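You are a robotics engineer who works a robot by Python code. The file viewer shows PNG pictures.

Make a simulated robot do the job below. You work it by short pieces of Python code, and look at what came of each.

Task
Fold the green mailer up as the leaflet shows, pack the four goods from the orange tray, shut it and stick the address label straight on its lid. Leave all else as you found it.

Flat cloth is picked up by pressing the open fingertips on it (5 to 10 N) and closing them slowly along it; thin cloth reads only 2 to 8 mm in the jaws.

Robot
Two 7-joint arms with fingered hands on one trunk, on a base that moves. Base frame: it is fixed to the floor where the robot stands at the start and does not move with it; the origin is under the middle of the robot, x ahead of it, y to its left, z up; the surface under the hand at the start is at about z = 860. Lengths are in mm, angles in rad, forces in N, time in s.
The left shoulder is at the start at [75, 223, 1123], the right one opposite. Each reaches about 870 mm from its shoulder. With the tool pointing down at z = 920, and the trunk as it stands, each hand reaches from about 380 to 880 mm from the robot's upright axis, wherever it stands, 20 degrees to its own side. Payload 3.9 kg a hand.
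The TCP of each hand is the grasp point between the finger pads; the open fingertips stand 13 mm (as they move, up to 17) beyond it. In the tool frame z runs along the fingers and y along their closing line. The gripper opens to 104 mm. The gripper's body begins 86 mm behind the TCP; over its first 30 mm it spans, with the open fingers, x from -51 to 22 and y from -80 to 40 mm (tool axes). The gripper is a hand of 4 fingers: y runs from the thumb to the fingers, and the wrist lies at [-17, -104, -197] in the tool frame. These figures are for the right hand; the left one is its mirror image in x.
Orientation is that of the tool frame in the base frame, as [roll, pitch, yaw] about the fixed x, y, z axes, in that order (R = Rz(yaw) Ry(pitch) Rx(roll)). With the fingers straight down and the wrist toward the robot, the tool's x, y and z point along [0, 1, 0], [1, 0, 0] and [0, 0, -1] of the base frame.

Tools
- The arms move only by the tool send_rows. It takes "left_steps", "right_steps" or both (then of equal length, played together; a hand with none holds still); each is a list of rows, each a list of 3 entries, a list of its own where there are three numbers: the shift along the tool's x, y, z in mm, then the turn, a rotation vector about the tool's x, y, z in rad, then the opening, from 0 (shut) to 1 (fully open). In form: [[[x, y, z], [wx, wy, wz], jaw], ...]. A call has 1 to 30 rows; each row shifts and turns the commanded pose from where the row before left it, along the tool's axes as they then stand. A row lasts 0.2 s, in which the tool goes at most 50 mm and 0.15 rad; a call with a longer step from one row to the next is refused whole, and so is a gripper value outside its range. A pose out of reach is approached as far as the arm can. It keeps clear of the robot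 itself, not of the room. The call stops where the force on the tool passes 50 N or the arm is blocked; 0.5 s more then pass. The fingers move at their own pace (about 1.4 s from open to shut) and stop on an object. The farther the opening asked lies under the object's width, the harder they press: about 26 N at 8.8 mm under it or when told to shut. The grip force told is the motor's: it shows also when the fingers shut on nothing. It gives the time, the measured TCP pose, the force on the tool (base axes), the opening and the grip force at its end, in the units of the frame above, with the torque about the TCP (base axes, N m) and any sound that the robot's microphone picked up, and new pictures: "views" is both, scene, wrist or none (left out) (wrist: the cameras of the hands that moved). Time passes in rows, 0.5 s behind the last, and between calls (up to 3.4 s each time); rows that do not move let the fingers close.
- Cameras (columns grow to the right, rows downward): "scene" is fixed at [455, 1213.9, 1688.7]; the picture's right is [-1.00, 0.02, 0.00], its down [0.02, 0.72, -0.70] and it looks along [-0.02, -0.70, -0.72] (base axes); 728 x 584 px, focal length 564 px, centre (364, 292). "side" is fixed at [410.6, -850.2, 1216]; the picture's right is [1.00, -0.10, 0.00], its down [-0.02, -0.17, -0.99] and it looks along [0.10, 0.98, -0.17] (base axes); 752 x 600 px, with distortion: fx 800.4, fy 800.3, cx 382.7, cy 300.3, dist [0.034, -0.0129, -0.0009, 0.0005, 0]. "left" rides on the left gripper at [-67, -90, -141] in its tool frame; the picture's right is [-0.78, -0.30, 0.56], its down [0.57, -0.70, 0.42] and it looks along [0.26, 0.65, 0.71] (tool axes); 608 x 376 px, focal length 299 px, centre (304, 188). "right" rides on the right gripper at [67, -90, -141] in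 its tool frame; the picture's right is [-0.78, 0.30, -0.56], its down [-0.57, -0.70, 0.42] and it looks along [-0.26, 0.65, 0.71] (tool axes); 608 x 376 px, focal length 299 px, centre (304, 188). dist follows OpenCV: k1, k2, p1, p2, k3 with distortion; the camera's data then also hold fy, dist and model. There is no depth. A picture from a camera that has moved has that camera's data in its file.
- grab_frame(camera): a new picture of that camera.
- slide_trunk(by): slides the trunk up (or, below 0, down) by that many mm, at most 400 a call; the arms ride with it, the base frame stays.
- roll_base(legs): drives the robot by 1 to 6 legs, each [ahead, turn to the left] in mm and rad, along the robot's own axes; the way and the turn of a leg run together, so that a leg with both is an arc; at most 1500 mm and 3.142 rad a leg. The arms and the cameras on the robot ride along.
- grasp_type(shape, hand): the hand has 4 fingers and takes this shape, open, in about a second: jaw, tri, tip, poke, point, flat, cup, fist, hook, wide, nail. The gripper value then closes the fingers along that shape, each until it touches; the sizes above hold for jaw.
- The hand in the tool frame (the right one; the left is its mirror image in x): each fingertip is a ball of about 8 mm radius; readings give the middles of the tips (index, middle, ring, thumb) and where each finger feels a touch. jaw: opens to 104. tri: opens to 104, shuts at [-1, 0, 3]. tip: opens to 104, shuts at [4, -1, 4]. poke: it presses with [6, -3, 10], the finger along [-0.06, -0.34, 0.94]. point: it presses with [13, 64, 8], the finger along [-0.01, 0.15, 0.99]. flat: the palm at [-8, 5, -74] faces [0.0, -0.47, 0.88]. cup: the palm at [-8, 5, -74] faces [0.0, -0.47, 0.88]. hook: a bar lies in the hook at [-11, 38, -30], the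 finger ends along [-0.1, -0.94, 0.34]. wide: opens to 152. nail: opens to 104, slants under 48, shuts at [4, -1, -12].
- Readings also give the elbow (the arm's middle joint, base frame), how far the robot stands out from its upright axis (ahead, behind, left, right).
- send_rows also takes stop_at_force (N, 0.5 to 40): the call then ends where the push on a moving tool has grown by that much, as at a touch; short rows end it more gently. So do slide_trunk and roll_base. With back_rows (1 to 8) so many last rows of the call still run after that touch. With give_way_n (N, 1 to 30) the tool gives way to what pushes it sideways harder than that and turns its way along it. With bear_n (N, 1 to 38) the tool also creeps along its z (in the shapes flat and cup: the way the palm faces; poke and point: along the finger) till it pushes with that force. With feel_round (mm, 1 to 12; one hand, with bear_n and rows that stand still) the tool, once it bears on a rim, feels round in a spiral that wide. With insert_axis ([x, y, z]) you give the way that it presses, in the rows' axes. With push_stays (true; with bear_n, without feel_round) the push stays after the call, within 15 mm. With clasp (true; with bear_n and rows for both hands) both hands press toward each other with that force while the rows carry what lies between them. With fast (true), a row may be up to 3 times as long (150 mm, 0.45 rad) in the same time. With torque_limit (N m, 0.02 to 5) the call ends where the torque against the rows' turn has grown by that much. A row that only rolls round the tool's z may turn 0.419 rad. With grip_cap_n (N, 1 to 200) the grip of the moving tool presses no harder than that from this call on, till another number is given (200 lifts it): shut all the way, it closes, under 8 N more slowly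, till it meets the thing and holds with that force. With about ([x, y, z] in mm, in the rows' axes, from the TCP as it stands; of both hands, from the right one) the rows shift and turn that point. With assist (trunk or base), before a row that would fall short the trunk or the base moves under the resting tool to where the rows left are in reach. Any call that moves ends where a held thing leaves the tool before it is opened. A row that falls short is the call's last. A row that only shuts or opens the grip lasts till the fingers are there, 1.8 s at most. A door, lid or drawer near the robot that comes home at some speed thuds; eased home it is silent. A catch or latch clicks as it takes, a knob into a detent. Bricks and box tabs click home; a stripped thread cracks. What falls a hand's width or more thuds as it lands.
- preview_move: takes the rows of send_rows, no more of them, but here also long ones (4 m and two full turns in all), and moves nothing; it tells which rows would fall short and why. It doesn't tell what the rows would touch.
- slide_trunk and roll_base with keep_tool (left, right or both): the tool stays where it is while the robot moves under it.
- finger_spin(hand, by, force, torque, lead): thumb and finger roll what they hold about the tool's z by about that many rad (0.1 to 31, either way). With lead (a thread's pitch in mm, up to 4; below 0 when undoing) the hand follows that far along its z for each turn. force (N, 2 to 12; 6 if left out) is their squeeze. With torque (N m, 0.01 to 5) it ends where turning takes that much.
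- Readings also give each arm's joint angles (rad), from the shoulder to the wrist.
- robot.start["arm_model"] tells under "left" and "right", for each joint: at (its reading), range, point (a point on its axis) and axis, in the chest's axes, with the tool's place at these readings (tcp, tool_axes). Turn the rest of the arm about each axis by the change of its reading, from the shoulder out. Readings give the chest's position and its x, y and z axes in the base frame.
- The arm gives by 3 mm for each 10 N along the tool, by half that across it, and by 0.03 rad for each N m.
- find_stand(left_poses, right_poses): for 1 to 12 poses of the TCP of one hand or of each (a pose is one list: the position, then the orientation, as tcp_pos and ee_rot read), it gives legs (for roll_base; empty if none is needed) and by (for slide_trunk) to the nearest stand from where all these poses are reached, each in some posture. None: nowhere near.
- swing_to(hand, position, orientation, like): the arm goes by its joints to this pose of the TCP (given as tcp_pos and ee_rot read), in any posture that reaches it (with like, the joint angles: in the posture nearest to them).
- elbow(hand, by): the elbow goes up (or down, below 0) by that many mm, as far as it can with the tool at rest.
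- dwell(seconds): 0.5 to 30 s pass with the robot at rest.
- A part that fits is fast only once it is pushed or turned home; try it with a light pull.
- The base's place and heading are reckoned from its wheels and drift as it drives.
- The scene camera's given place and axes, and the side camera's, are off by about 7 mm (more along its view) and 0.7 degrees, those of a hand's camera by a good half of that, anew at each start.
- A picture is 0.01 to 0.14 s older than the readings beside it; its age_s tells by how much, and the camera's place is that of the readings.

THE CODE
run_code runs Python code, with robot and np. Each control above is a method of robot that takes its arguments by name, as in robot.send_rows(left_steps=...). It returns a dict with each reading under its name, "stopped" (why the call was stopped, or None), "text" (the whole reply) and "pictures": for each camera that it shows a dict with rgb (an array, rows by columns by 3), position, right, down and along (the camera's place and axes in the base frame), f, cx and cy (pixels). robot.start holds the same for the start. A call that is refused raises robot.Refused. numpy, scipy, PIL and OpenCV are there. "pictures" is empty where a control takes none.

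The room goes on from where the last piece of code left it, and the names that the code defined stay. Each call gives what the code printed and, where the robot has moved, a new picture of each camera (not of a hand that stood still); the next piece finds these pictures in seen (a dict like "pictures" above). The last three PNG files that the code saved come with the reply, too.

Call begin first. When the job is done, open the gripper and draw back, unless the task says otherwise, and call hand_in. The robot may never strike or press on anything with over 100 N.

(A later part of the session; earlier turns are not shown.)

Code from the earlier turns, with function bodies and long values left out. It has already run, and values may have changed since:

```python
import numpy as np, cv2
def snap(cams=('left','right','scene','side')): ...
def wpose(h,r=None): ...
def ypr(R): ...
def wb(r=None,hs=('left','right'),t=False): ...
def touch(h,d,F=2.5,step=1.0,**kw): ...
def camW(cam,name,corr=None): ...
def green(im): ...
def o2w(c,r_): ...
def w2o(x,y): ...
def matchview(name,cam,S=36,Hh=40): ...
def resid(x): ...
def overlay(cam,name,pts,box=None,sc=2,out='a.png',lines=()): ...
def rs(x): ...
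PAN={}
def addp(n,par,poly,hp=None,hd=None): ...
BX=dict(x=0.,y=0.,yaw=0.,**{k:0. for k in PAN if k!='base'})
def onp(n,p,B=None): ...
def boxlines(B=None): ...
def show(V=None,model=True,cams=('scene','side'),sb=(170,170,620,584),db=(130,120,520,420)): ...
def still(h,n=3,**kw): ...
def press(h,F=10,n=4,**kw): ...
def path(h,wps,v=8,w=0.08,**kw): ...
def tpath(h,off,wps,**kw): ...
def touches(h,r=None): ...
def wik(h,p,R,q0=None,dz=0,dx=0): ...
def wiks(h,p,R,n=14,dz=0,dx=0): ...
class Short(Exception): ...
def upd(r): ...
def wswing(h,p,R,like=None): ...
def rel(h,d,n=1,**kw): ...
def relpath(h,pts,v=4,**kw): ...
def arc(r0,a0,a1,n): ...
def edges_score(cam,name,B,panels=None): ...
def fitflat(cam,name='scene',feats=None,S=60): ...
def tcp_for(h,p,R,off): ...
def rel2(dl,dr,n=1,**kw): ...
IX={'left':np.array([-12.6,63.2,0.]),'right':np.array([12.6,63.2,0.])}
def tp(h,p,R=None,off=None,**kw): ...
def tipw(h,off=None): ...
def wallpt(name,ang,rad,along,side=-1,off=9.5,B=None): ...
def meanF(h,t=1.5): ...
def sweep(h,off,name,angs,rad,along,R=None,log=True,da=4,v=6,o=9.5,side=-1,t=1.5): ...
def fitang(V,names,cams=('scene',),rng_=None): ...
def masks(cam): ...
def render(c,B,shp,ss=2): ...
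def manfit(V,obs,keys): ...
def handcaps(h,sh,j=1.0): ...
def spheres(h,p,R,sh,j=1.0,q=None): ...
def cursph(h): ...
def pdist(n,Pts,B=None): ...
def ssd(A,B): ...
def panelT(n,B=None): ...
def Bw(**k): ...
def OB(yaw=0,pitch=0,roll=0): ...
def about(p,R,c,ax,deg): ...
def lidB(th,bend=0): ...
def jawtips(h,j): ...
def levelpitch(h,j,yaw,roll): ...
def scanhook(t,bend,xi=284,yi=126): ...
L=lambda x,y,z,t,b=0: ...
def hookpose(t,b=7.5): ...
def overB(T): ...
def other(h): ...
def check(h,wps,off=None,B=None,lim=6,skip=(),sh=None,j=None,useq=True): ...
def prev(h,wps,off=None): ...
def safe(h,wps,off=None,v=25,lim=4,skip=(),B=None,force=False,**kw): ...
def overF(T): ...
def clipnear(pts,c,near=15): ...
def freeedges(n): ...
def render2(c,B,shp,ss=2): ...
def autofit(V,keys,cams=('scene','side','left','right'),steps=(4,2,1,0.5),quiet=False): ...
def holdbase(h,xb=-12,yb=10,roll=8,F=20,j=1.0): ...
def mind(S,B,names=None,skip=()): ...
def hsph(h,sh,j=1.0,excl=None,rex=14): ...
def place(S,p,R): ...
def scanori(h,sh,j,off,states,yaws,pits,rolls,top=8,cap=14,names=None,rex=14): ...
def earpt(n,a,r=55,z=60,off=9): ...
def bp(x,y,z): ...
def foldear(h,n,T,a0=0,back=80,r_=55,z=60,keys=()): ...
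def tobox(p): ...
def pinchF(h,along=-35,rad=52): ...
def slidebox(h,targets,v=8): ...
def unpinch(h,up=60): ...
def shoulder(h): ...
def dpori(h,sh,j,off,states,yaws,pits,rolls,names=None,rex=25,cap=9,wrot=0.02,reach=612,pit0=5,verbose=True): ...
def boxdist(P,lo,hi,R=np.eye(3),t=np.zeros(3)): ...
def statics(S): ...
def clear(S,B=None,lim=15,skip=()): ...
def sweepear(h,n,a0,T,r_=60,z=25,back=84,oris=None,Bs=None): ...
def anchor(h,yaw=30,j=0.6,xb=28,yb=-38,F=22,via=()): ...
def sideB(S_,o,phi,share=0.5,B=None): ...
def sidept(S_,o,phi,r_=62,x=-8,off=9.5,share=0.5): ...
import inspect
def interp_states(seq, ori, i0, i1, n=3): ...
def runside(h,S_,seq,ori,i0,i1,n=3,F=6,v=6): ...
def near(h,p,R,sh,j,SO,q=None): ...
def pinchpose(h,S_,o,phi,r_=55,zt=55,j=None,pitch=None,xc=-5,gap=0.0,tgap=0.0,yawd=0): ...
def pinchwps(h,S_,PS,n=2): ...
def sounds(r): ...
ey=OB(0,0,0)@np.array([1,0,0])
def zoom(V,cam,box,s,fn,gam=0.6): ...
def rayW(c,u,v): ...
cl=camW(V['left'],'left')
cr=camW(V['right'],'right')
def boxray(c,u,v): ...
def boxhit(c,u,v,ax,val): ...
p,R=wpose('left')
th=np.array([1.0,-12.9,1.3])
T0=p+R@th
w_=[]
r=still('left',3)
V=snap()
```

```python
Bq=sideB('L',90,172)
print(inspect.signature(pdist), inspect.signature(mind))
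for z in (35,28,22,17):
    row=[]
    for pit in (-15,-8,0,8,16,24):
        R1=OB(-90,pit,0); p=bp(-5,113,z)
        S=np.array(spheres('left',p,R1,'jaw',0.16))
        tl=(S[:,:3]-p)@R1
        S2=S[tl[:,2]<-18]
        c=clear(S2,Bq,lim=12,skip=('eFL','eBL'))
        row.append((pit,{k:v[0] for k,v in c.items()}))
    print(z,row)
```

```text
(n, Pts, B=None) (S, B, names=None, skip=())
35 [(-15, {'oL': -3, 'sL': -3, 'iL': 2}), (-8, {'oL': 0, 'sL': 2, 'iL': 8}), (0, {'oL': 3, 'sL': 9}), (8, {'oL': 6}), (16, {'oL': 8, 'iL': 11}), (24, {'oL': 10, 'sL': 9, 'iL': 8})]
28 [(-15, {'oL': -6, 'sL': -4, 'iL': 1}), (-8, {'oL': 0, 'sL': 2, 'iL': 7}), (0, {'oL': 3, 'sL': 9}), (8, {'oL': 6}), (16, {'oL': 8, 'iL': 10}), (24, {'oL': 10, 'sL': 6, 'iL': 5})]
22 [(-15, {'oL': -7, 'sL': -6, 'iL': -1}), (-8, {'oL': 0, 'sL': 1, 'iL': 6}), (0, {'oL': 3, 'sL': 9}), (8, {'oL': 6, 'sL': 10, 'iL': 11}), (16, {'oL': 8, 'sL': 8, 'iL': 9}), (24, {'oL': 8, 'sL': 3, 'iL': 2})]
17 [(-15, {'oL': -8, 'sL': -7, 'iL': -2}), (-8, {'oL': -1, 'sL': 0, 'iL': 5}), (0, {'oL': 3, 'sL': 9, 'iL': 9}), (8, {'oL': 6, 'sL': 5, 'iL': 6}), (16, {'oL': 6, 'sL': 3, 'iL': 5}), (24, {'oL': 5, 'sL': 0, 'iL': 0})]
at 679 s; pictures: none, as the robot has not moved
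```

```python
def tabpos(V=None):
    c=robot.grab_frame(camera='right')
    c=c['pictures']['right'] if 'pictures' in c else c
    im=c['rgb'].astype(float)
    sub=im[0:80,60:140]; w=sub.min(axis=2)
    col=w[:,35:50].mean(axis=1); v=int(np.argmax(col)); a=col[max(v-2,0):v+3]-col.min(); vv=(a*np.arange(max(v-2,0),v+3)).sum()/a.sum()
    cr=camW(c,'right')
    return round(vv,1),np.round(boxhit(cr,101,vv,2,4.0),1)
print(tabpos())
p,R=wpose('left')
for j in (0.17,0.21,0.25,0.29):
    p,R=wpose('left')
    r=path('left',[(p-ey*(1.2 if j<0.2 else 1.5),R,j)],v=20); r=still('left',3)
    wb(hs=('left',),t=True); print(tabpos())
```

```text
(np.float64(42.1), array([-39.1,  95.6,   4. ]))
 l: p=[-13.9, 134.8, 38.2] ypr=[-92.9, 5.8, -0.1] F=[-0.1, -3.4, 2.4] op=21.0 g=10.2 q=[0.5, 0.62, -0.39, 1.64, 1.44, -1.47, -1.06]
    tips [[-22.5, 116.0, 36.3], [-3.6, 115.2, 37.7], [15.9, 113.7, 39.7], [-13.3, 148.3, 34.7]]
   | left_mean force: [0.54, -4.11, 1.3]
   | left_touch: [[-8.1, 12.7, 5.3], [10.9, 12.7, 4.1], [30.7, 11.4, 0.6], [0.3, -8.1, 1.8]]
   | right_mean force: [1.37, 0.2, 22.3]
   | right_touch: [-, -, -, [3.4, -45.4, 11.7]]
(np.float64(43.2), array([-39.6,  94.6,   4. ]))
 l: p=[-13.6, 135.1, 37.9] ypr=[-92.9, 5.8, -0.1] F=[-0.4, -1.9, 0.5] op=23.9 g=0.1 q=[0.5, 0.62, -0.39, 1.64, 1.44, -1.47, -1.06]
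    tips [[-23.1, 115.8, 35.6], [-3.1, 114.0, 37.4], [16.6, 115.1, 39.8], [-12.7, 150.0, 34.6]]
   | left_mean force: [-0.53, -2.75, 0.93]
   | left_touch: [[-8.9, 12.9, 5.0], [11.1, 12.9, 4.7], [31.1, 13.0, 1.3], [-0.3, -8.7, 1.6]]
   | right_mean force: [1.67, -0.3, 22.26]
   | right_touch: [-, -, -, [4.0, -44.9, 12.3]]
(np.float64(42.0), array([-39.5,  95.1,   4. ]))
 l: p=[-11.5, 133.5, 36.8] ypr=[-92.9, 5.8, 0.2] F=[-0.2, -1.9, 0.6] op=25.0 g=0.1 q=[0.5, 0.62, -0.39, 1.64, 1.44, -1.47, -1.05]
    tips [[-21.5, 112.2, 33.9], [-1.8, 112.5, 34.8], [18.6, 111.4, 38.4], [-10.9, 150.9, 32.8]]
   | left_mean force: [-0.23, -1.06, 0.59]
   | left_touch: [[-9.8, 13.8, 5.1], [11.1, 13.3, 5.0], -, [0.4, -9.0, 2.6]]
   | right_mean force: [1.49, -0.58, 22.21]
   | right_touch: [-, -, -, [2.9, -45.1, 12.0]]
(np.float64(44.9), array([-41.5,  92.3,   4. ]))
 l: p=[-11.6, 130.9, 35.8] ypr=[-92.7, 5.8, 0.3] F=[0.9, -0.8, 0.2] op=29.3 g=0.1 q=[0.5, 0.62, -0.4, 1.64, 1.43, -1.46, -1.05]
    tips [[-22.2, 108.2, 34.2], [-2.1, 108.1, 35.5], [18.6, 107.2, 38.2], [-10.7, 149.8, 31.5]]
   | left_mean force: [-0.01, -0.53, 0.45]
   | left_touch: [-, [11.0, 15.0, 5.5], -, -]
   | right_mean force: [1.19, -0.97, 22.24]
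   | right_touch: [-, -, -, [4.3, -45.8, 12.1]]
(np.float64(47.9), array([-42.9,  89.5,   4. ]))
at 686 s; pictures: scene, left, side
```

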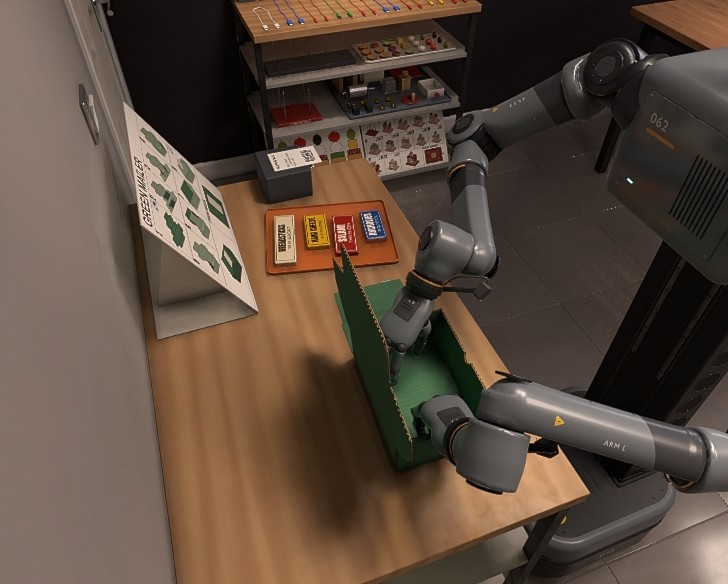

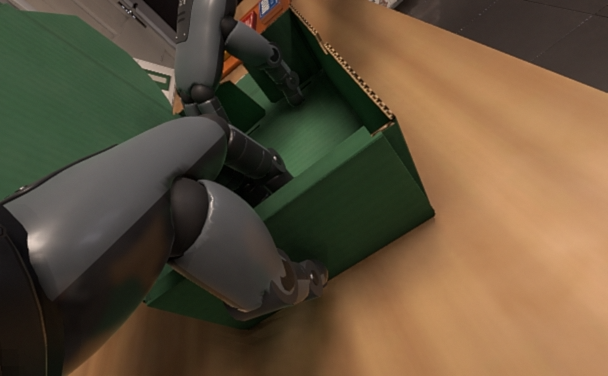

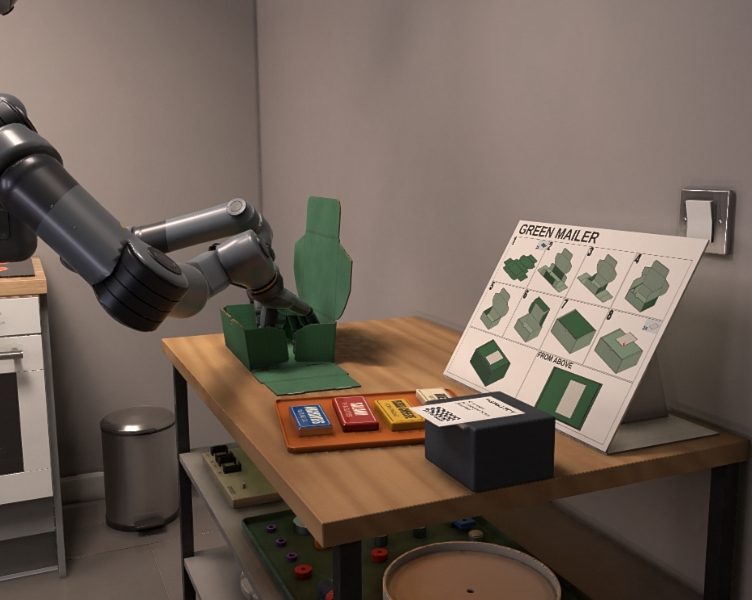

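```python
xb=-4
r=path('left',[(bp(xb,108.5,28),OB(-90,0,0),0.29),(bp(xb,107.5,20),OB(-90,-4,0),0.29)],v=4,stop_at_force=6); print(r['stopped'])
wb(hs=('left',),t=True); print(tabpos())
w_=[(bp(xb,109.5,20),OB(-90,-4,0),0.24),(bp(xb,111,20),OB(-90,-3,0),0.19),(bp(xb,112,20),OB(-90,-1,0),0.12)]
for k,pit in enumerate((1,3.5,6,8.5,11,13.5,16)):
    w_.append((bp(xb,112.5+0.5*k,20+0.3*k),OB(-90,pit,0),0.0))
r=path('left',w_,v=20,w=0.14,stop_at_force=15); print(r['stopped'],sounds(r))
r=still('left',3); print(sounds(r)); wb(t=True); print(tabpos())
V=snap(); zoom(V,'right',(40,0,300,80),5,'b.png',0.5)
```

```text
None
 l: p=[-13.0, 130.2, 21.1] ypr=[-92.5, -3.9, 0.1] F=[0.4, -0.3, 1.2] op=29.5 g=0.1 q=[0.54, 0.62, -0.51, 1.66, 1.29, -1.47, -0.96]
    tips [[-23.5, 108.1, 15.6], [-3.2, 109.3, 17.4], [17.3, 106.5, 19.6], [-12.1, 149.5, 20.0]]
   | left_touch: [-, [11.4, 15.6, 4.8], -, [-0.2, -11.3, 1.6]]
   | right_touch: [-, -, -, [4.0, -44.9, 11.8]]
(np.float64(42.1), array([-41.2,  93.8,   4. ]))
None []
[]
 l: p=[-13.6, 139.0, 19.9] ypr=[-92.6, 14.9, -0.2] F=[0.5, 1.1, -3.6] op=12.0 g=26.0 q=[0.45, 0.59, -0.32, 1.54, 1.56, -1.45, -1.2]
    tips [[-22.1, 127.8, 20.2], [-2.4, 126.4, 20.2], [16.6, 125.6, 23.4], [-12.7, 146.1, 16.9]]
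 r: p=[-16.9, -43.3, 17.5] ypr=[28.0, 1.1, -0.2] F=[0.1, -2.0, 22.7] op=63.7 g=0.1 q=[0.56, 0.75, -1.02, 1.96, 0.4, -1.05, 0.79]
    tips [[12.6, -16.4, 14.7], [22.8, -35.2, 14.2], [32.9, -54.4, 17.1], [-51.1, -61.8, 13.4]]
   | left_mean force: [-0.65, 0.28, -2.97]
   | left_touch: [[-7.6, 5.7, 1.6], [10.8, 6.6, 0.7], [31.5, 7.9, -2.3], [0.5, -2.7, 2.1]]
   | right_mean force: [1.32, -2.2, 22.44]
   | right_touch: [-, -, -, [3.4, -45.3, 12.0]]
(np.float64(22.2), array([-34.7, 109.3,   4. ]))
at 690 s; pictures: scene, left, side, b.png
```

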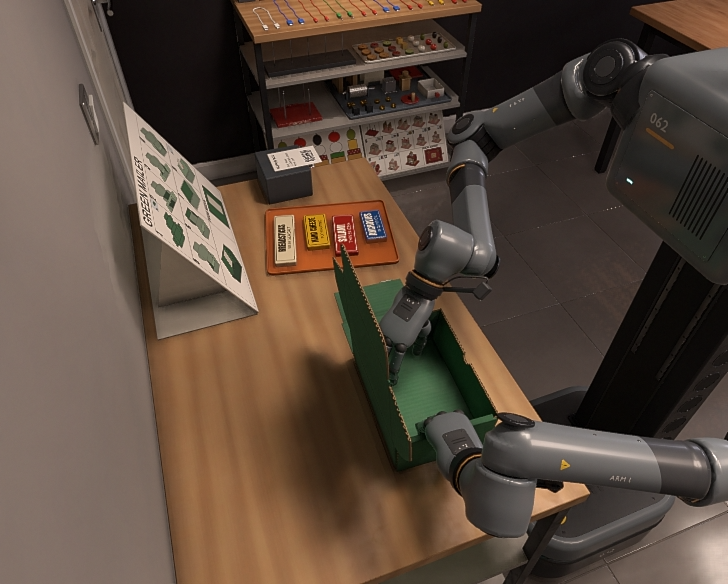

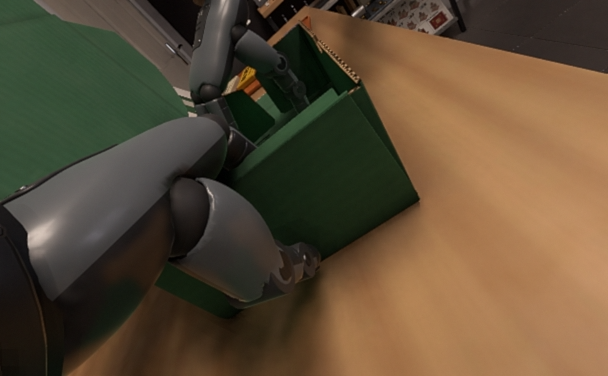

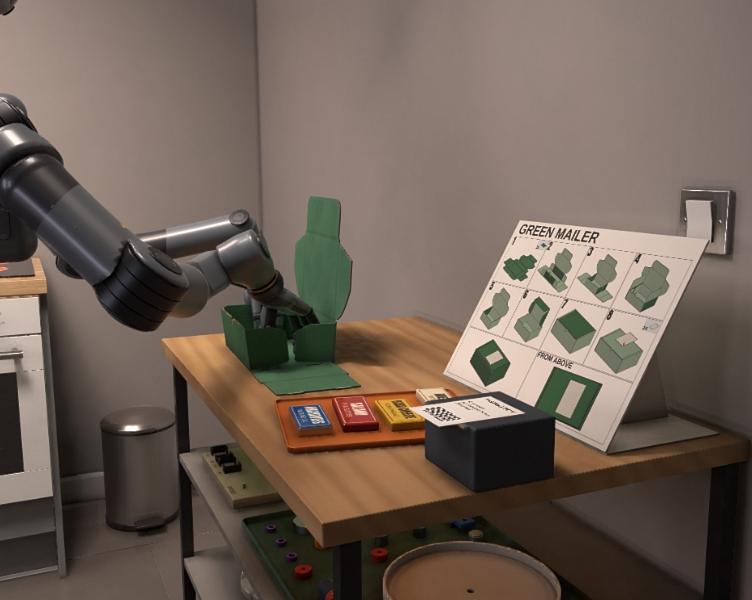

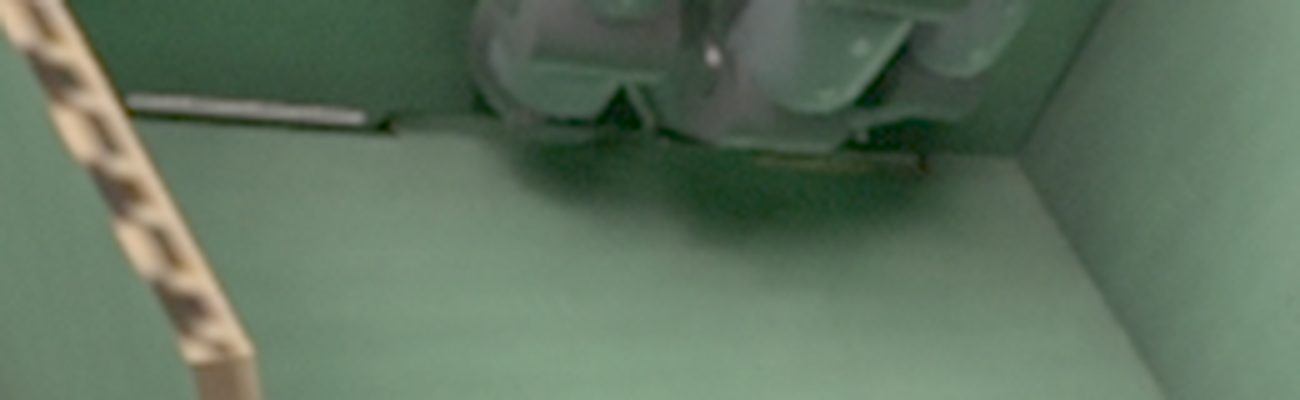

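```python
w_=[]
for k,pit in enumerate((13,10.5,8,5.5,3,0.5,-2)):
    w_.append((bp(xb,116.3,20-0.4*k),OB(-90,pit,0),0.0))
r=path('left',w_,v=20,w=0.14,stop_at_force=15); print(r['stopped'],sounds(r)); print(r['text'][:400]); print([k for k in r.keys() if not k.startswith(('left','right'))])
r=still('left',3); print(sounds(r)); wb(t=True); print(tabpos())
V=snap(); zoom(V,'right',(40,0,300,80),5,'b.png',0.5)
```

```text
None []
t: 692.3
left_tcp_pos: [331.8, 775.9, 880.7]
left_ee_rot: [-3.124, 0.003, 0.274]
left_contact_force: [-0.4, 2.5, 0.3]
left_wrist_torque: [-0.08, 0.02, -0.05]
left_opening: 11.3
left_grip_force: 26.4
left_shape: jaw
left_fingertips: [[-8.0, 11.2, 2.7], [11.1, 11.3, 1.0], [30.1, 12.1, -0.3], [-0.4, -8.3, 0.7]]
left_touch: [[-8.0, 5.1, 3.0], [10.5, 6.0, 1.2], [31.1, 5.3, -1.2], [0.0, -4.2, 1.2]]
left
['stopped', 'text', 't', 'trunk travel left (down, up)', 'robot x, y, heading', 'stands out', 'chest position', 'chest axes', 'pictures']
[]
 l: p=[-13.0, 137.7, 20.6] ypr=[-92.7, -1.0, -0.2] F=[2.3, 2.1, 1.3] op=11.2 g=26.3 q=[0.52, 0.62, -0.47, 1.64, 1.34, -1.46, -1.0]
    tips [[-21.6, 127.0, 17.7], [-2.5, 125.9, 19.4], [16.5, 124.2, 20.6], [-13.1, 146.0, 20.0]]
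 r: p=[-17.1, -43.4, 17.7] ypr=[28.0, 1.2, -0.3] F=[0.2, -2.5, 23.0] op=63.9 g=0.0 q=[0.56, 0.75, -1.02, 1.96, 0.4, -1.05, 0.79]
    tips [[12.4, -16.5, 15.0], [22.5, -35.4, 14.5], [32.6, -54.6, 17.4], [-51.4, -61.9, 13.6]]
   | left_mean force: [0.11, 2.5, 0.67]
   | left_touch: [[-7.3, 6.3, 2.4], [11.2, 5.9, 0.6], [30.6, 6.1, -0.9], [-0.2, -4.5, 1.4]]
   | right_mean force: [1.56, -2.39, 22.9]
   | right_touch: [-, -, -, [3.7, -45.2, 12.0]]
(np.float64(22.2), array([-35. , 109.1,   4. ]))
at 693 s; pictures: scene, left, side, b.png
```

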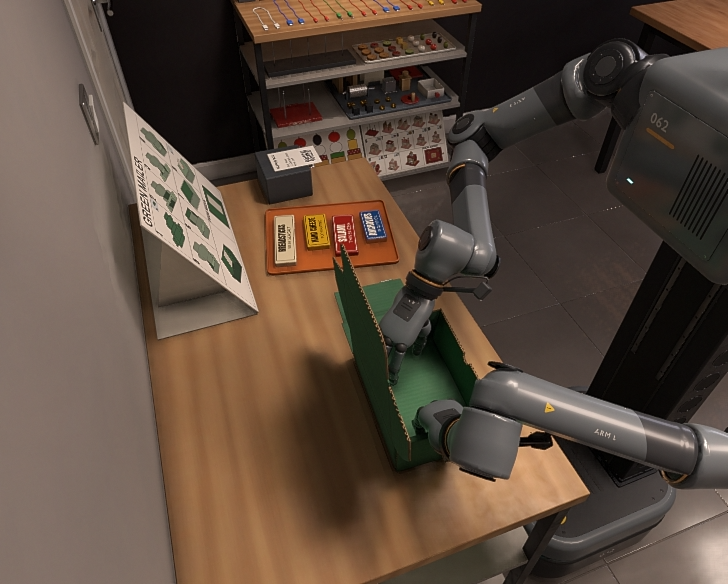

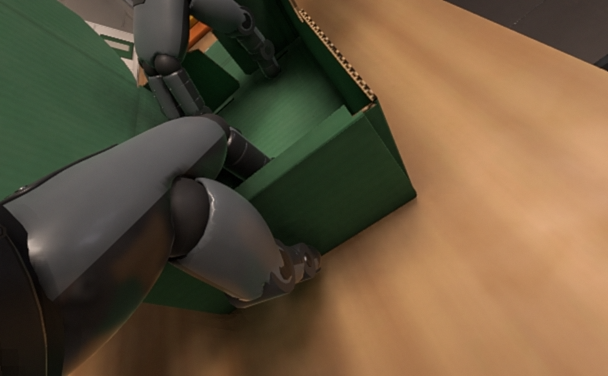

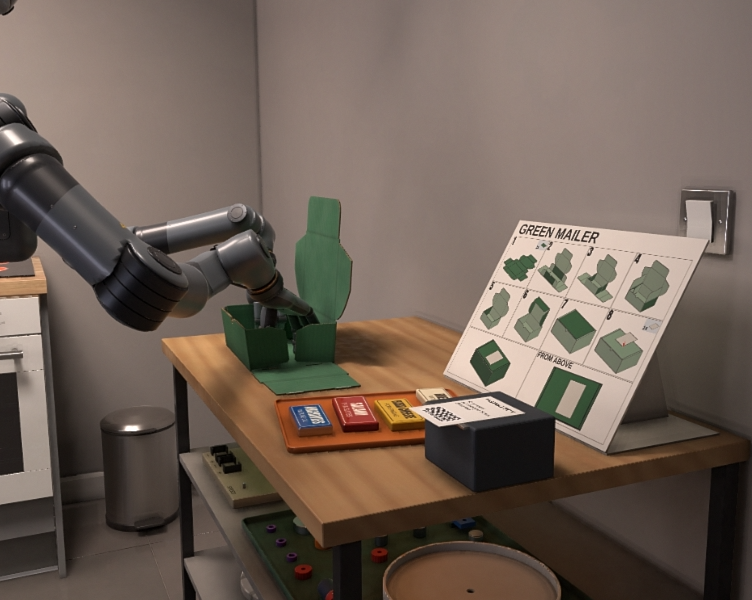

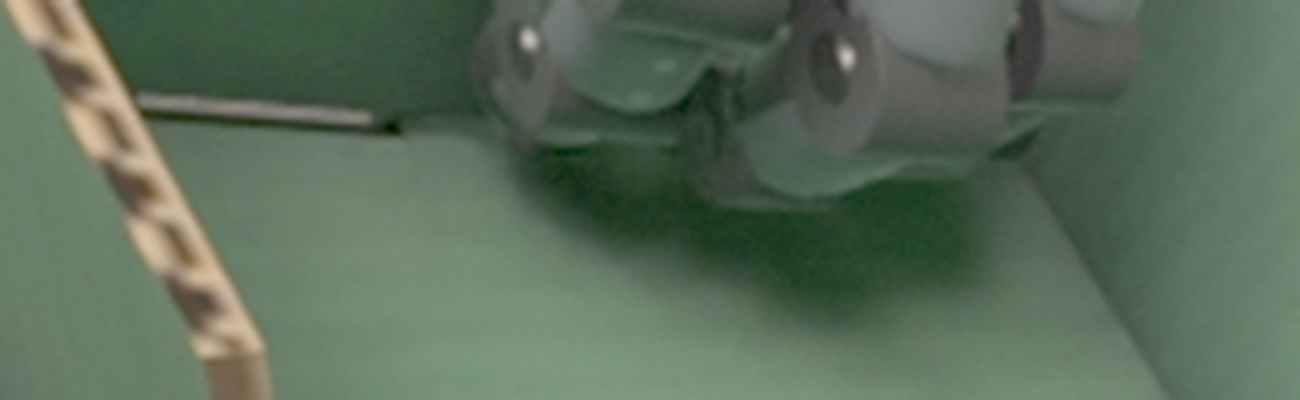

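```python
LOG=[]
def snd(r,tag=''):
    ks=[k for k in r.keys() if not k.startswith(('left','right')) and k not in ('stopped','text','t','trunk travel left (down, up)','robot x, y, heading','stands out','chest position','chest axes','pictures')]
    if ks: print(tag,{k:r[k] for k in ks})
for j in (0.1,0.18,0.3):
    r=path('left',[(bp(xb,116,20),OB(-90,2,0),j)],v=20); snd(r); r=still('left',3); snd(r)
    wb(hs=('left',),t=True); print(tabpos())
V=snap(); zoom(V,'right',(40,0,300,80),5,'b.png',0.5)
```

```text
l: p=[-12.8, 137.9, 20.3] ypr=[-92.8, 1.8, 0.2] F=[-0.2, 1.4, 2.3] op=12.4 g=6.6 q=[0.5, 0.62, -0.44, 1.63, 1.38, -1.45, -1.04]
    tips [[-21.4, 126.4, 17.3], [-2.1, 126.2, 17.6], [17.1, 121.9, 20.5], [-12.7, 147.7, 17.7]]
   | left_mean force: [-0.38, 1.31, 2.61]
   | left_touch: [[-8.1, 6.0, 3.1], [11.5, 5.8, 1.9], -, [-0.2, -4.4, 1.8]]
   | right_mean force: [1.72, -2.66, 22.32]
   | right_touch: [-, -, -, [4.0, -44.9, 12.2]]
(np.float64(21.6), array([-35.2, 109.1,   4. ]))
 l: p=[-12.7, 137.8, 18.7] ypr=[-92.8, 1.8, 0.1] F=[-0.7, 0.3, 0.1] op=18.9 g=0.0 q=[0.5, 0.62, -0.44, 1.62, 1.38, -1.45, -1.04]
    tips [[-21.8, 121.7, 16.3], [-2.6, 120.6, 17.2], [17.6, 118.9, 19.3], [-11.8, 150.1, 16.7]]
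   | left_mean force: [0.12, -1.05, 0.28]
   | left_touch: [[-7.3, 8.8, 3.3], [10.3, 9.1, 3.8], -, -]
   | right_mean force: [1.77, -1.41, 22.39]
   | right_touch: [-, -, -, [3.9, -45.0, 11.9]]
(np.float64(27.3), array([-36.3, 105.3,   4. ]))
 l: p=[-12.2, 138.4, 20.2] ypr=[-92.7, 2.4, 0.1] F=[-0.2, -0.9, -0.1] op=32.2 g=0.1 q=[0.5, 0.62, -0.44, 1.62, 1.38, -1.45, -1.05]
    tips [[-21.9, 114.5, 17.1], [-2.5, 113.7, 16.6], [18.6, 113.1, 20.1], [-9.4, 162.2, 18.2]]
   | left_mean force: [0.09, -0.73, 0.09]
   | left_touch: [-, [10.6, 17.5, 5.4], -, -]
   | right_mean force: [1.95, -1.73, 22.56]
   | right_touch: [-, -, -, [3.9, -44.8, 11.8]]
(np.float64(35.7), array([-37.5, 102.5,   4. ]))
at 698 s; pictures: scene, left, side, b.png
```

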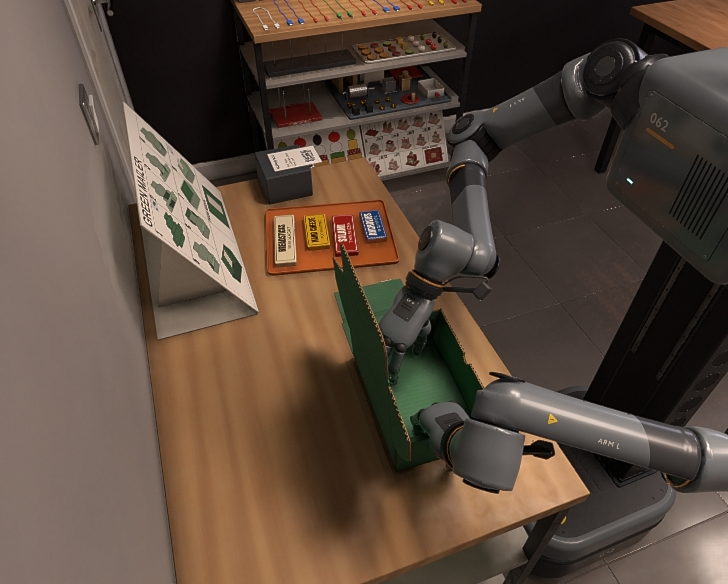

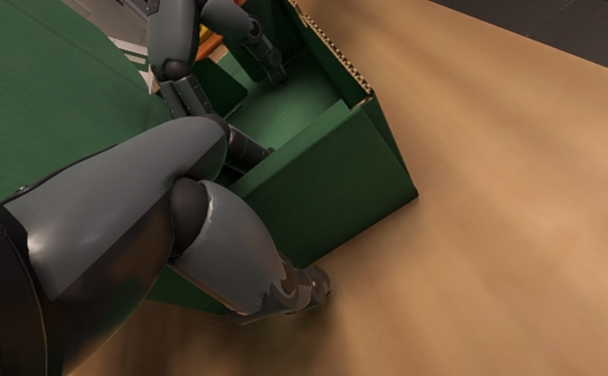

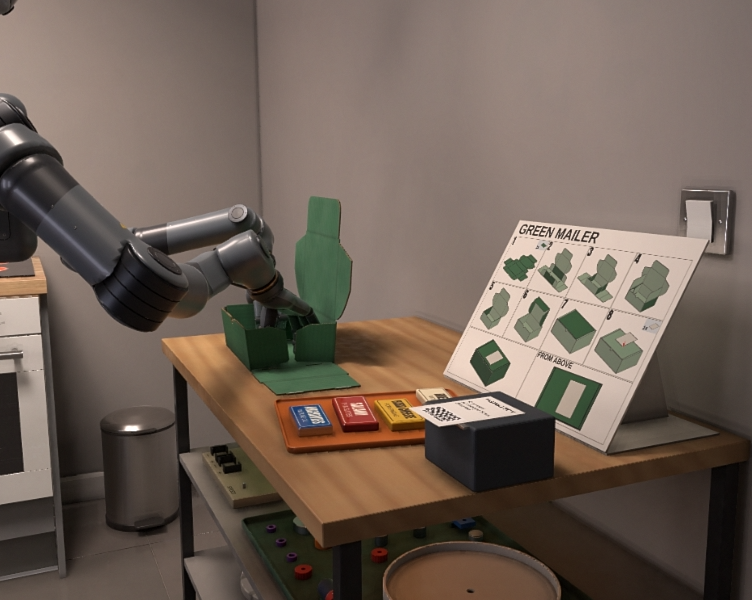

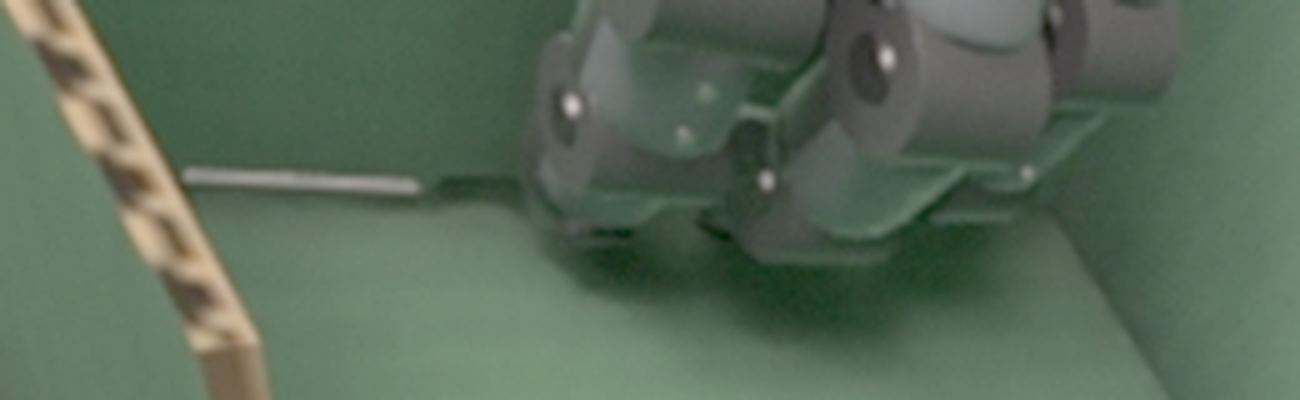

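```python
for k in ('F','eFL','eBL','oL','sL','iL','dL','tuck'):
    print(k,PAN[k])
BX.update(sideB('L',90,173))
autofit(V,['F','B'],steps=(2,1,0.5))
zoom(V,'left',(230,40,430,220),5,'a.png')
zoom(V,'side',(200,180,380,400),5,'c.png')
```

```text
F {'par': 'base', 'poly': array([[ -77.5       , -117.        ,    1.5       ],
       [-156.        , -117.        ,    1.5       ],
       [-156.        ,  -10.5       ,    1.5       ],
       [-150.75      ,   -9.09326674,    1.5       ],
       [-146.90673326,   -5.25      ,    1.5       ],
       [-145.5       ,    0.        ,    1.5       ],
       [-146.90673326,    5.25      ,    1.5       ],
       [-150.75      ,    9.09326674,    1.5       ],
       [-156.        ,   10.5       ,    1.5       ],
       [-156.        ,  117.        ,    1.5       ],
       [ -77.5       ,  117.        ,    1.5       ]]), 'hp': array([-77.5,   0. ,   1.5]), 'hd': array([0., 1., 0.])}
eFL {'par': 'F', 'poly': array([[ -81. ,  117. ,    1.5],
       [ -81. ,  186. ,    1.5],
       [ -84.5,  189.5,    1.5],
       [-139. ,  189.5,    1.5],
       [-151. ,  165. ,    1.5],
       [-153.5,  117. ,    1.5]]), 'hp': array([  0. , 117. ,   1.5]), 'hd': array([1., 0., 0.])}
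eBL {'par': 'B', 'poly': array([[ 81. , 117. ,   1.5],
       [ 81. , 186. ,   1.5],
       [ 84.5, 189.5,   1.5],
       [139. , 189.5,   1.5],
       [151. , 165. ,   1.5],
       [153.5, 117. ,   1.5]]), 'hp': array([  0. , 117. ,   1.5]), 'hd': array([1., 0., 0.])}
oL {'par': 'base', 'poly': array([[-78.5, 119. ,   1.5],
       [-78.5, 199. ,   1.5],
       [ 78.5, 199. ,   1.5],
       [ 78.5, 119. ,   1.5]]), 'hp': array([  0. , 119. ,   1.5]), 'hd': array([1., 0., 0.])}
sL {'par': 'oL', 'poly': array([[-75. , 199. ,   1.5],
       [-75. , 205.5,   1.5],
       [ 75. , 205.5,   1.5],
       [ 75. , 199. ,   1.5]]), 'hp': array([  0. , 199. ,   1.5]), 'hd': array([1., 0., 0.])}
iL {'par': 'sL', 'poly': array([[-75. , 205.5,   1.5],
       [-71. , 282.5,   1.5],
       [ 71. , 282.5,   1.5],
       [ 75. , 205.5,   1.5]]), 'hp': array([  0. , 205.5,   1.5]), 'hd': array([1., 0., 0.])}
dL {'par': 'lid', 'poly': array([[160. , 108.5,   1.5],
       [166. , 131. ,   1.5],
       [179. , 148. ,   1.5],
       [198. , 164. ,   1.5],
       [223. , 178. ,   1.5],
       [277. , 178. ,   1.5],
       [300. , 108.5,   1.5]]), 'hp': array([  0. , 108.5,   1.5]), 'hd': array([1., 0., 0.])}
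tuck {'par': 'lid', 'poly': array([[ 307.5, -103.5,    1.5],
       [ 360. , -103.5,    1.5],
       [ 374. ,  -98. ,    1.5],
       [ 379.5,  -84. ,    1.5],
       [ 379.5,   84. ,    1.5],
       [ 374. ,   98. ,    1.5],
       [ 360. ,  103.5,    1.5],
       [ 307.5,  103.5,    1.5]]), 'hp': array([307.5,   0. ,   1.5]), 'hd': array([ 0., -1.,  0.])}
{'F': 84.5, 'B': 85.5} -59172
at 698 s; pictures: a.png, c.png
```

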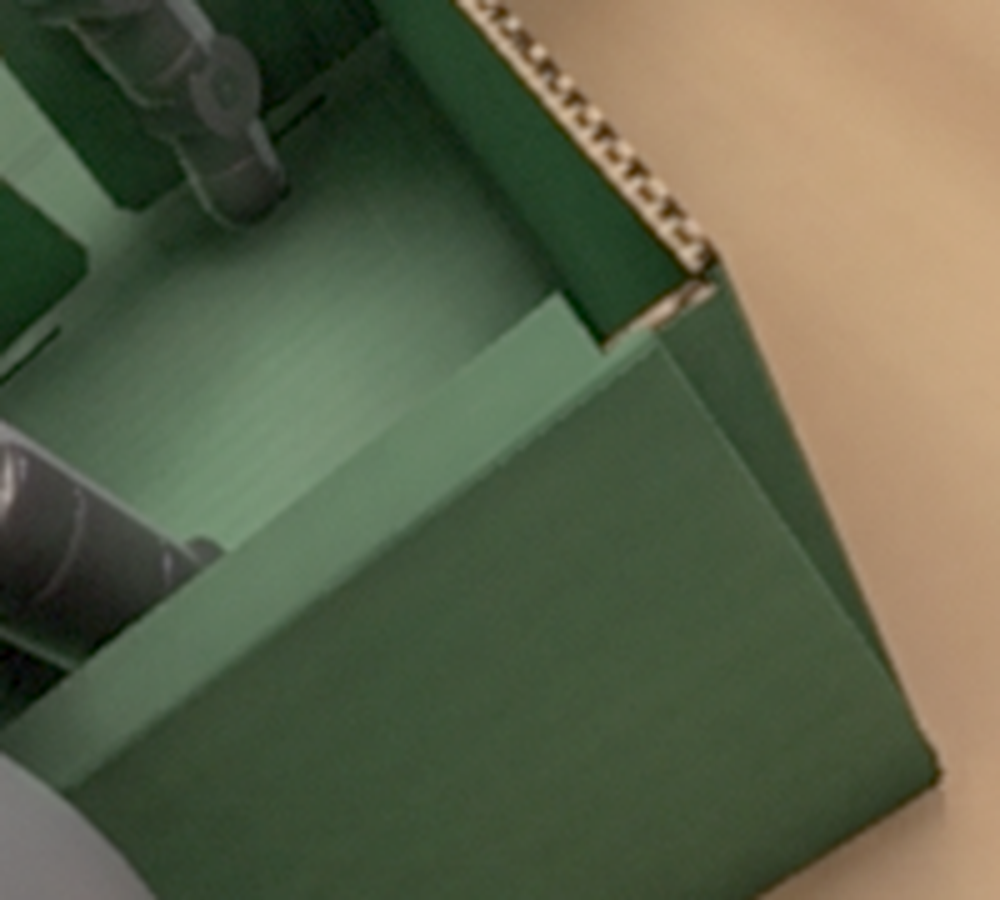

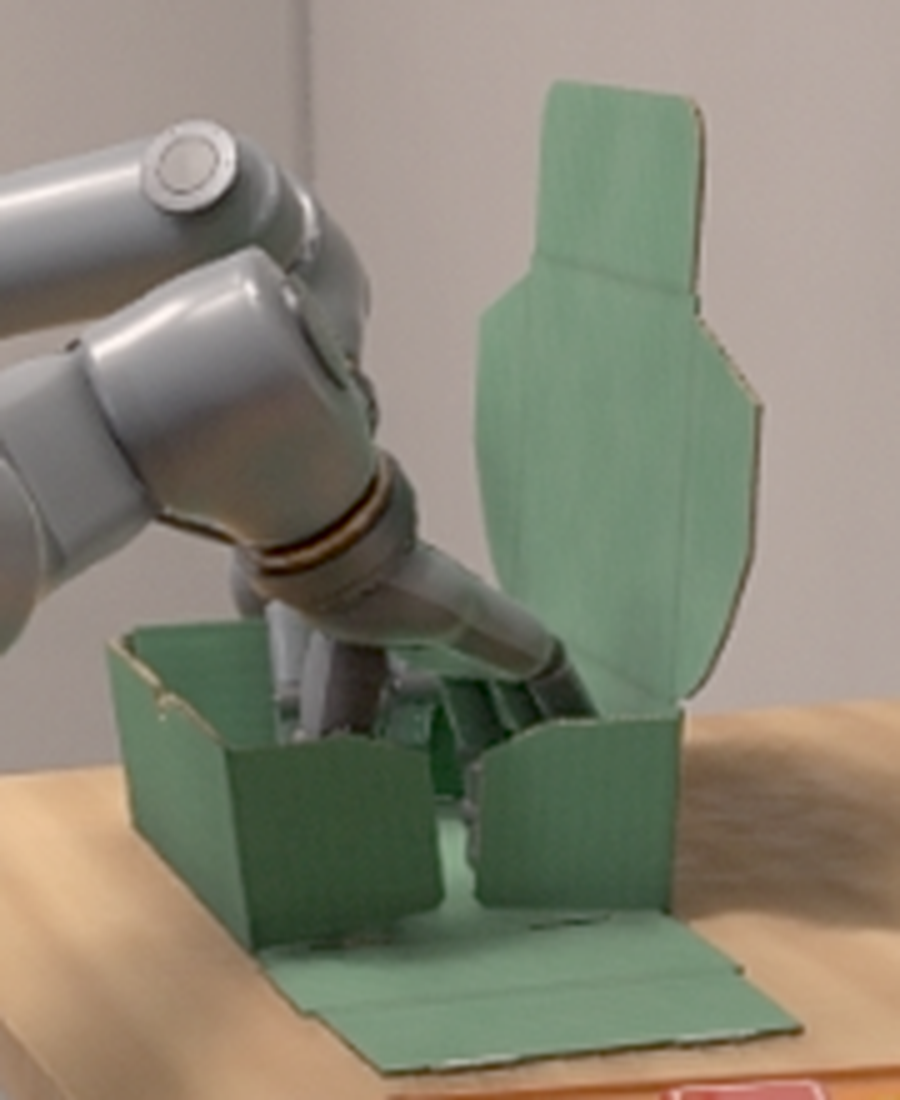

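```python
r=path('left',[(bp(xb,116,20),OB(-90,4,0),0.2)],v=20); r=still('left',2); wb(hs=('left',)); print(tabpos())
BX.update(sideB('L',90,176)); BX['F']=84.5;BX['B']=85.5; BX['eFL']=90;BX['eBL']=90
SOl=cursph('left'); print(IX)
res=[]
for xs in (-62,-55,-48):
  for yaw in (0,15,30,45,60,75):
    for pit in (0,10,20,30):
      for rol in (-20,-10,0,10,20,30):
        R=OB(yaw,pit,rol); tip=bp(xs,115.5,83+8); p=tip-R@IX['right']
        S=spheres('right',p,R,'point',1.0)
        d=near('right',p,R,'point',1.0,SOl)[0]
        c=clear(S,BX,lim=20,skip=('sL','oL','iL','eFL'))
        cm=min([v[0] for v in c.values()]+[20])
        reach=np.linalg.norm(p+R@np.array([-17,-104,-197])-shoulder('right'))
        fd=R@np.array([-0.01,0.15,0.99]); tilt=np.degrees(np.arccos(-fd[2]))
        res.append((min(d,cm),d,cm,xs,yaw,pit,rol,round(reach),round(tilt)))
res=[x for x in res if x[7]<605 and x[8]<32]
res.sort(key=lambda x:-x[0]+0.3*x[8])
for x in res[:15]: print(x)
```

```text
l: p=[-12.6, 138.0, 20.7] ypr=[-92.7, 3.8, -0.3] F=[-0.1, -1.0, 1.4] op=17.1 g=2.1 q=[0.5, 0.62, -0.43, 1.61, 1.4, -1.45, -1.06]
   | left_mean force: [-0.69, 0.86, 0.18]
   | left_touch: [[-7.8, 7.4, 3.3], -, -, -]
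   | right_mean force: [1.91, -1.75, 22.32]
   | right_touch: [-, -, -, [4.2, -45.1, 11.8]]
(np.float64(25.3), array([-34. , 111.2,   4. ]))
{'left': array([-12.6,  63.2,   0. ]), 'right': array([12.6, 63.2,  0. ])}
(20, np.float64(24.5), 20, -55, 0, 0, 0, 430, 8)
(20, np.float64(24.2), 20, -55, 15, 0, 0, 404, 8)
(20, np.float64(23.6), 20, -55, 30, 0, 0, 392, 8)
(20, np.float64(22.7), 20, -55, 45, 0, 0, 395, 8)
(20, np.float64(21.2), 20, -55, 60, 0, 0, 414, 8)
(20, np.float64(24.3), 20, -55, 0, 0, 10, 405, 12)
(20, np.float64(23.0), 20, -55, 15, 0, 10, 387, 12)
(20, np.float64(21.6), 20, -55, 30, 0, 10, 386, 12)
(20, np.float64(20.1), 20, -55, 45, 0, 10, 402, 12)
(20, np.float64(24.8), 20, -55, 0, 0, -10, 458, 13)
(20, np.float64(25.2), 20, -55, 15, 0, -10, 425, 13)
(20, np.float64(25.2), 20, -55, 30, 0, -10, 402, 13)
(20, np.float64(25.1), 20, -55, 45, 0, -10, 393, 13)
(20, np.float64(24.4), 20, -55, 60, 0, -10, 400, 13)
(np.float64(17.5), np.float64(17.5), 20, -48, 0, 0, 0, 434, 8)
at 699 s; pictures: scene, left, side
```

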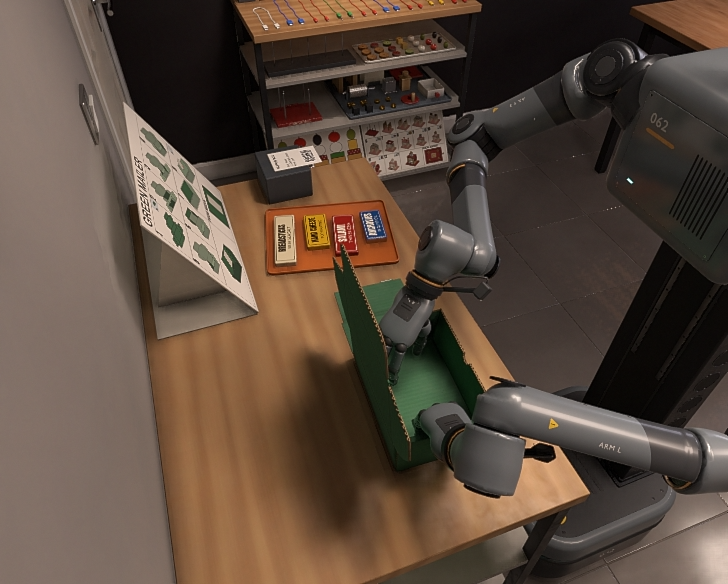

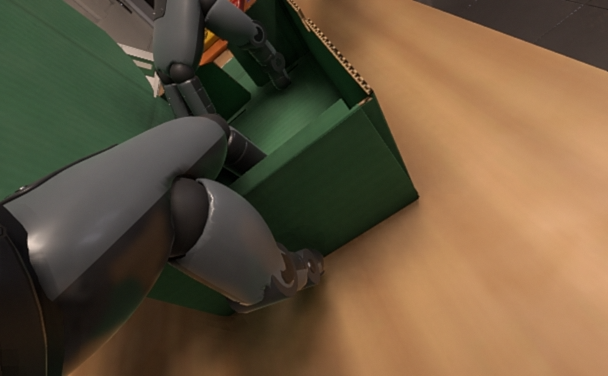

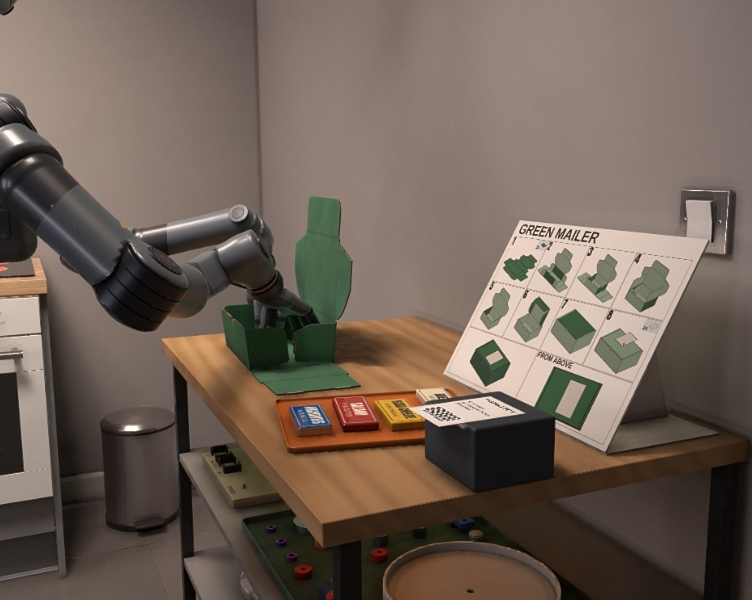

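```python
for k in range(5):
    r=rel('left',ey*0.9+np.array([0,0,-0.6]),n=3); snd(r)
    r=still('left',2); snd(r)
    print(np.round(meanF('left'),1) if False else '', end=''); wb(hs=('left',)); print(tabpos())
V=snap(); zoom(V,'right',(40,0,300,80),5,'b.png',0.5)
```

```text
l: p=[-12.2, 138.6, 18.8] ypr=[-92.7, 3.8, -0.3] F=[-0.3, -1.5, 0.8] op=22.1 g=0.0 q=[0.5, 0.62, -0.43, 1.61, 1.41, -1.45, -1.07]
   | left_mean force: [0.25, -0.79, 0.45]
   | left_touch: [-, [10.5, 11.5, 4.2], -, -]
   | right_mean force: [1.9, -1.9, 22.29]
   | right_touch: [-, -, -, [3.6, -45.5, 12.1]]
(np.float64(28.4), array([-35.3, 108.3,   4. ]))
 l: p=[-12.3, 138.6, 18.7] ypr=[-92.7, 3.8, -0.3] F=[-0.7, -1.1, -0.2] op=22.2 g=0.1 q=[0.5, 0.62, -0.43, 1.61, 1.41, -1.45, -1.07]
   | left_mean force: [0.4, -0.94, 0.38]
   | left_touch: [-, [11.2, 10.8, 3.8], -, -]
   | right_mean force: [1.51, -1.45, 22.32]
   | right_touch: [-, -, -, [4.1, -44.7, 11.6]]
(np.float64(28.8), array([-35.2, 108.4,   4. ]))
 l: p=[-13.1, 139.5, 18.6] ypr=[-92.7, 3.8, -0.3] F=[0.3, -0.3, -0.3] op=21.5 g=0.2 q=[0.5, 0.62, -0.42, 1.61, 1.41, -1.45, -1.07]
   | left_mean force: [-0.07, -1.03, 0.44]
   | left_touch: [-, [10.9, 11.3, 3.9], [30.3, 10.6, 0.3], -]
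   | right_mean force: [1.69, -1.35, 22.74]
   | right_touch: [-, -, -, [4.4, -45.2, 12.8]]
(np.float64(27.2), array([-34.5, 109.9,   4. ]))
 l: p=[-12.3, 140.5, 17.2] ypr=[-92.7, 3.8, -0.3] F=[0.5, -1.3, 1.2] op=22.2 g=0.1 q=[0.5, 0.62, -0.43, 1.61, 1.41, -1.45, -1.07]
   | left_mean force: [0.16, -0.81, 0.2]
   | left_touch: [-, [11.3, 11.0, 4.3], -, -]
   | right_mean force: [1.57, -1.68, 22.15]
   | right_touch: [-, -, -, [3.9, -45.5, 12.6]]
(np.float64(26.1), array([-34.5, 110.2,   4. ]))
 l: p=[-11.9, 141.2, 17.1] ypr=[-92.7, 3.8, -0.3] F=[0.4, -0.8, -0.2] op=22.2 g=0.0 q=[0.49, 0.62, -0.42, 1.61, 1.41, -1.45, -1.08]
   | left_mean force: [0.36, -1.11, -0.25]
   | left_touch: [-, [10.2, 10.6, 3.2], -, -]
   | right_mean force: [1.94, -1.47, 22.24]
   | right_touch: [-, -, -, [4.1, -45.2, 11.9]]
(np.float64(25.1), array([-33.9, 111.4,   4. ]))
at 706 s; pictures: scene, left, side, b.png
```

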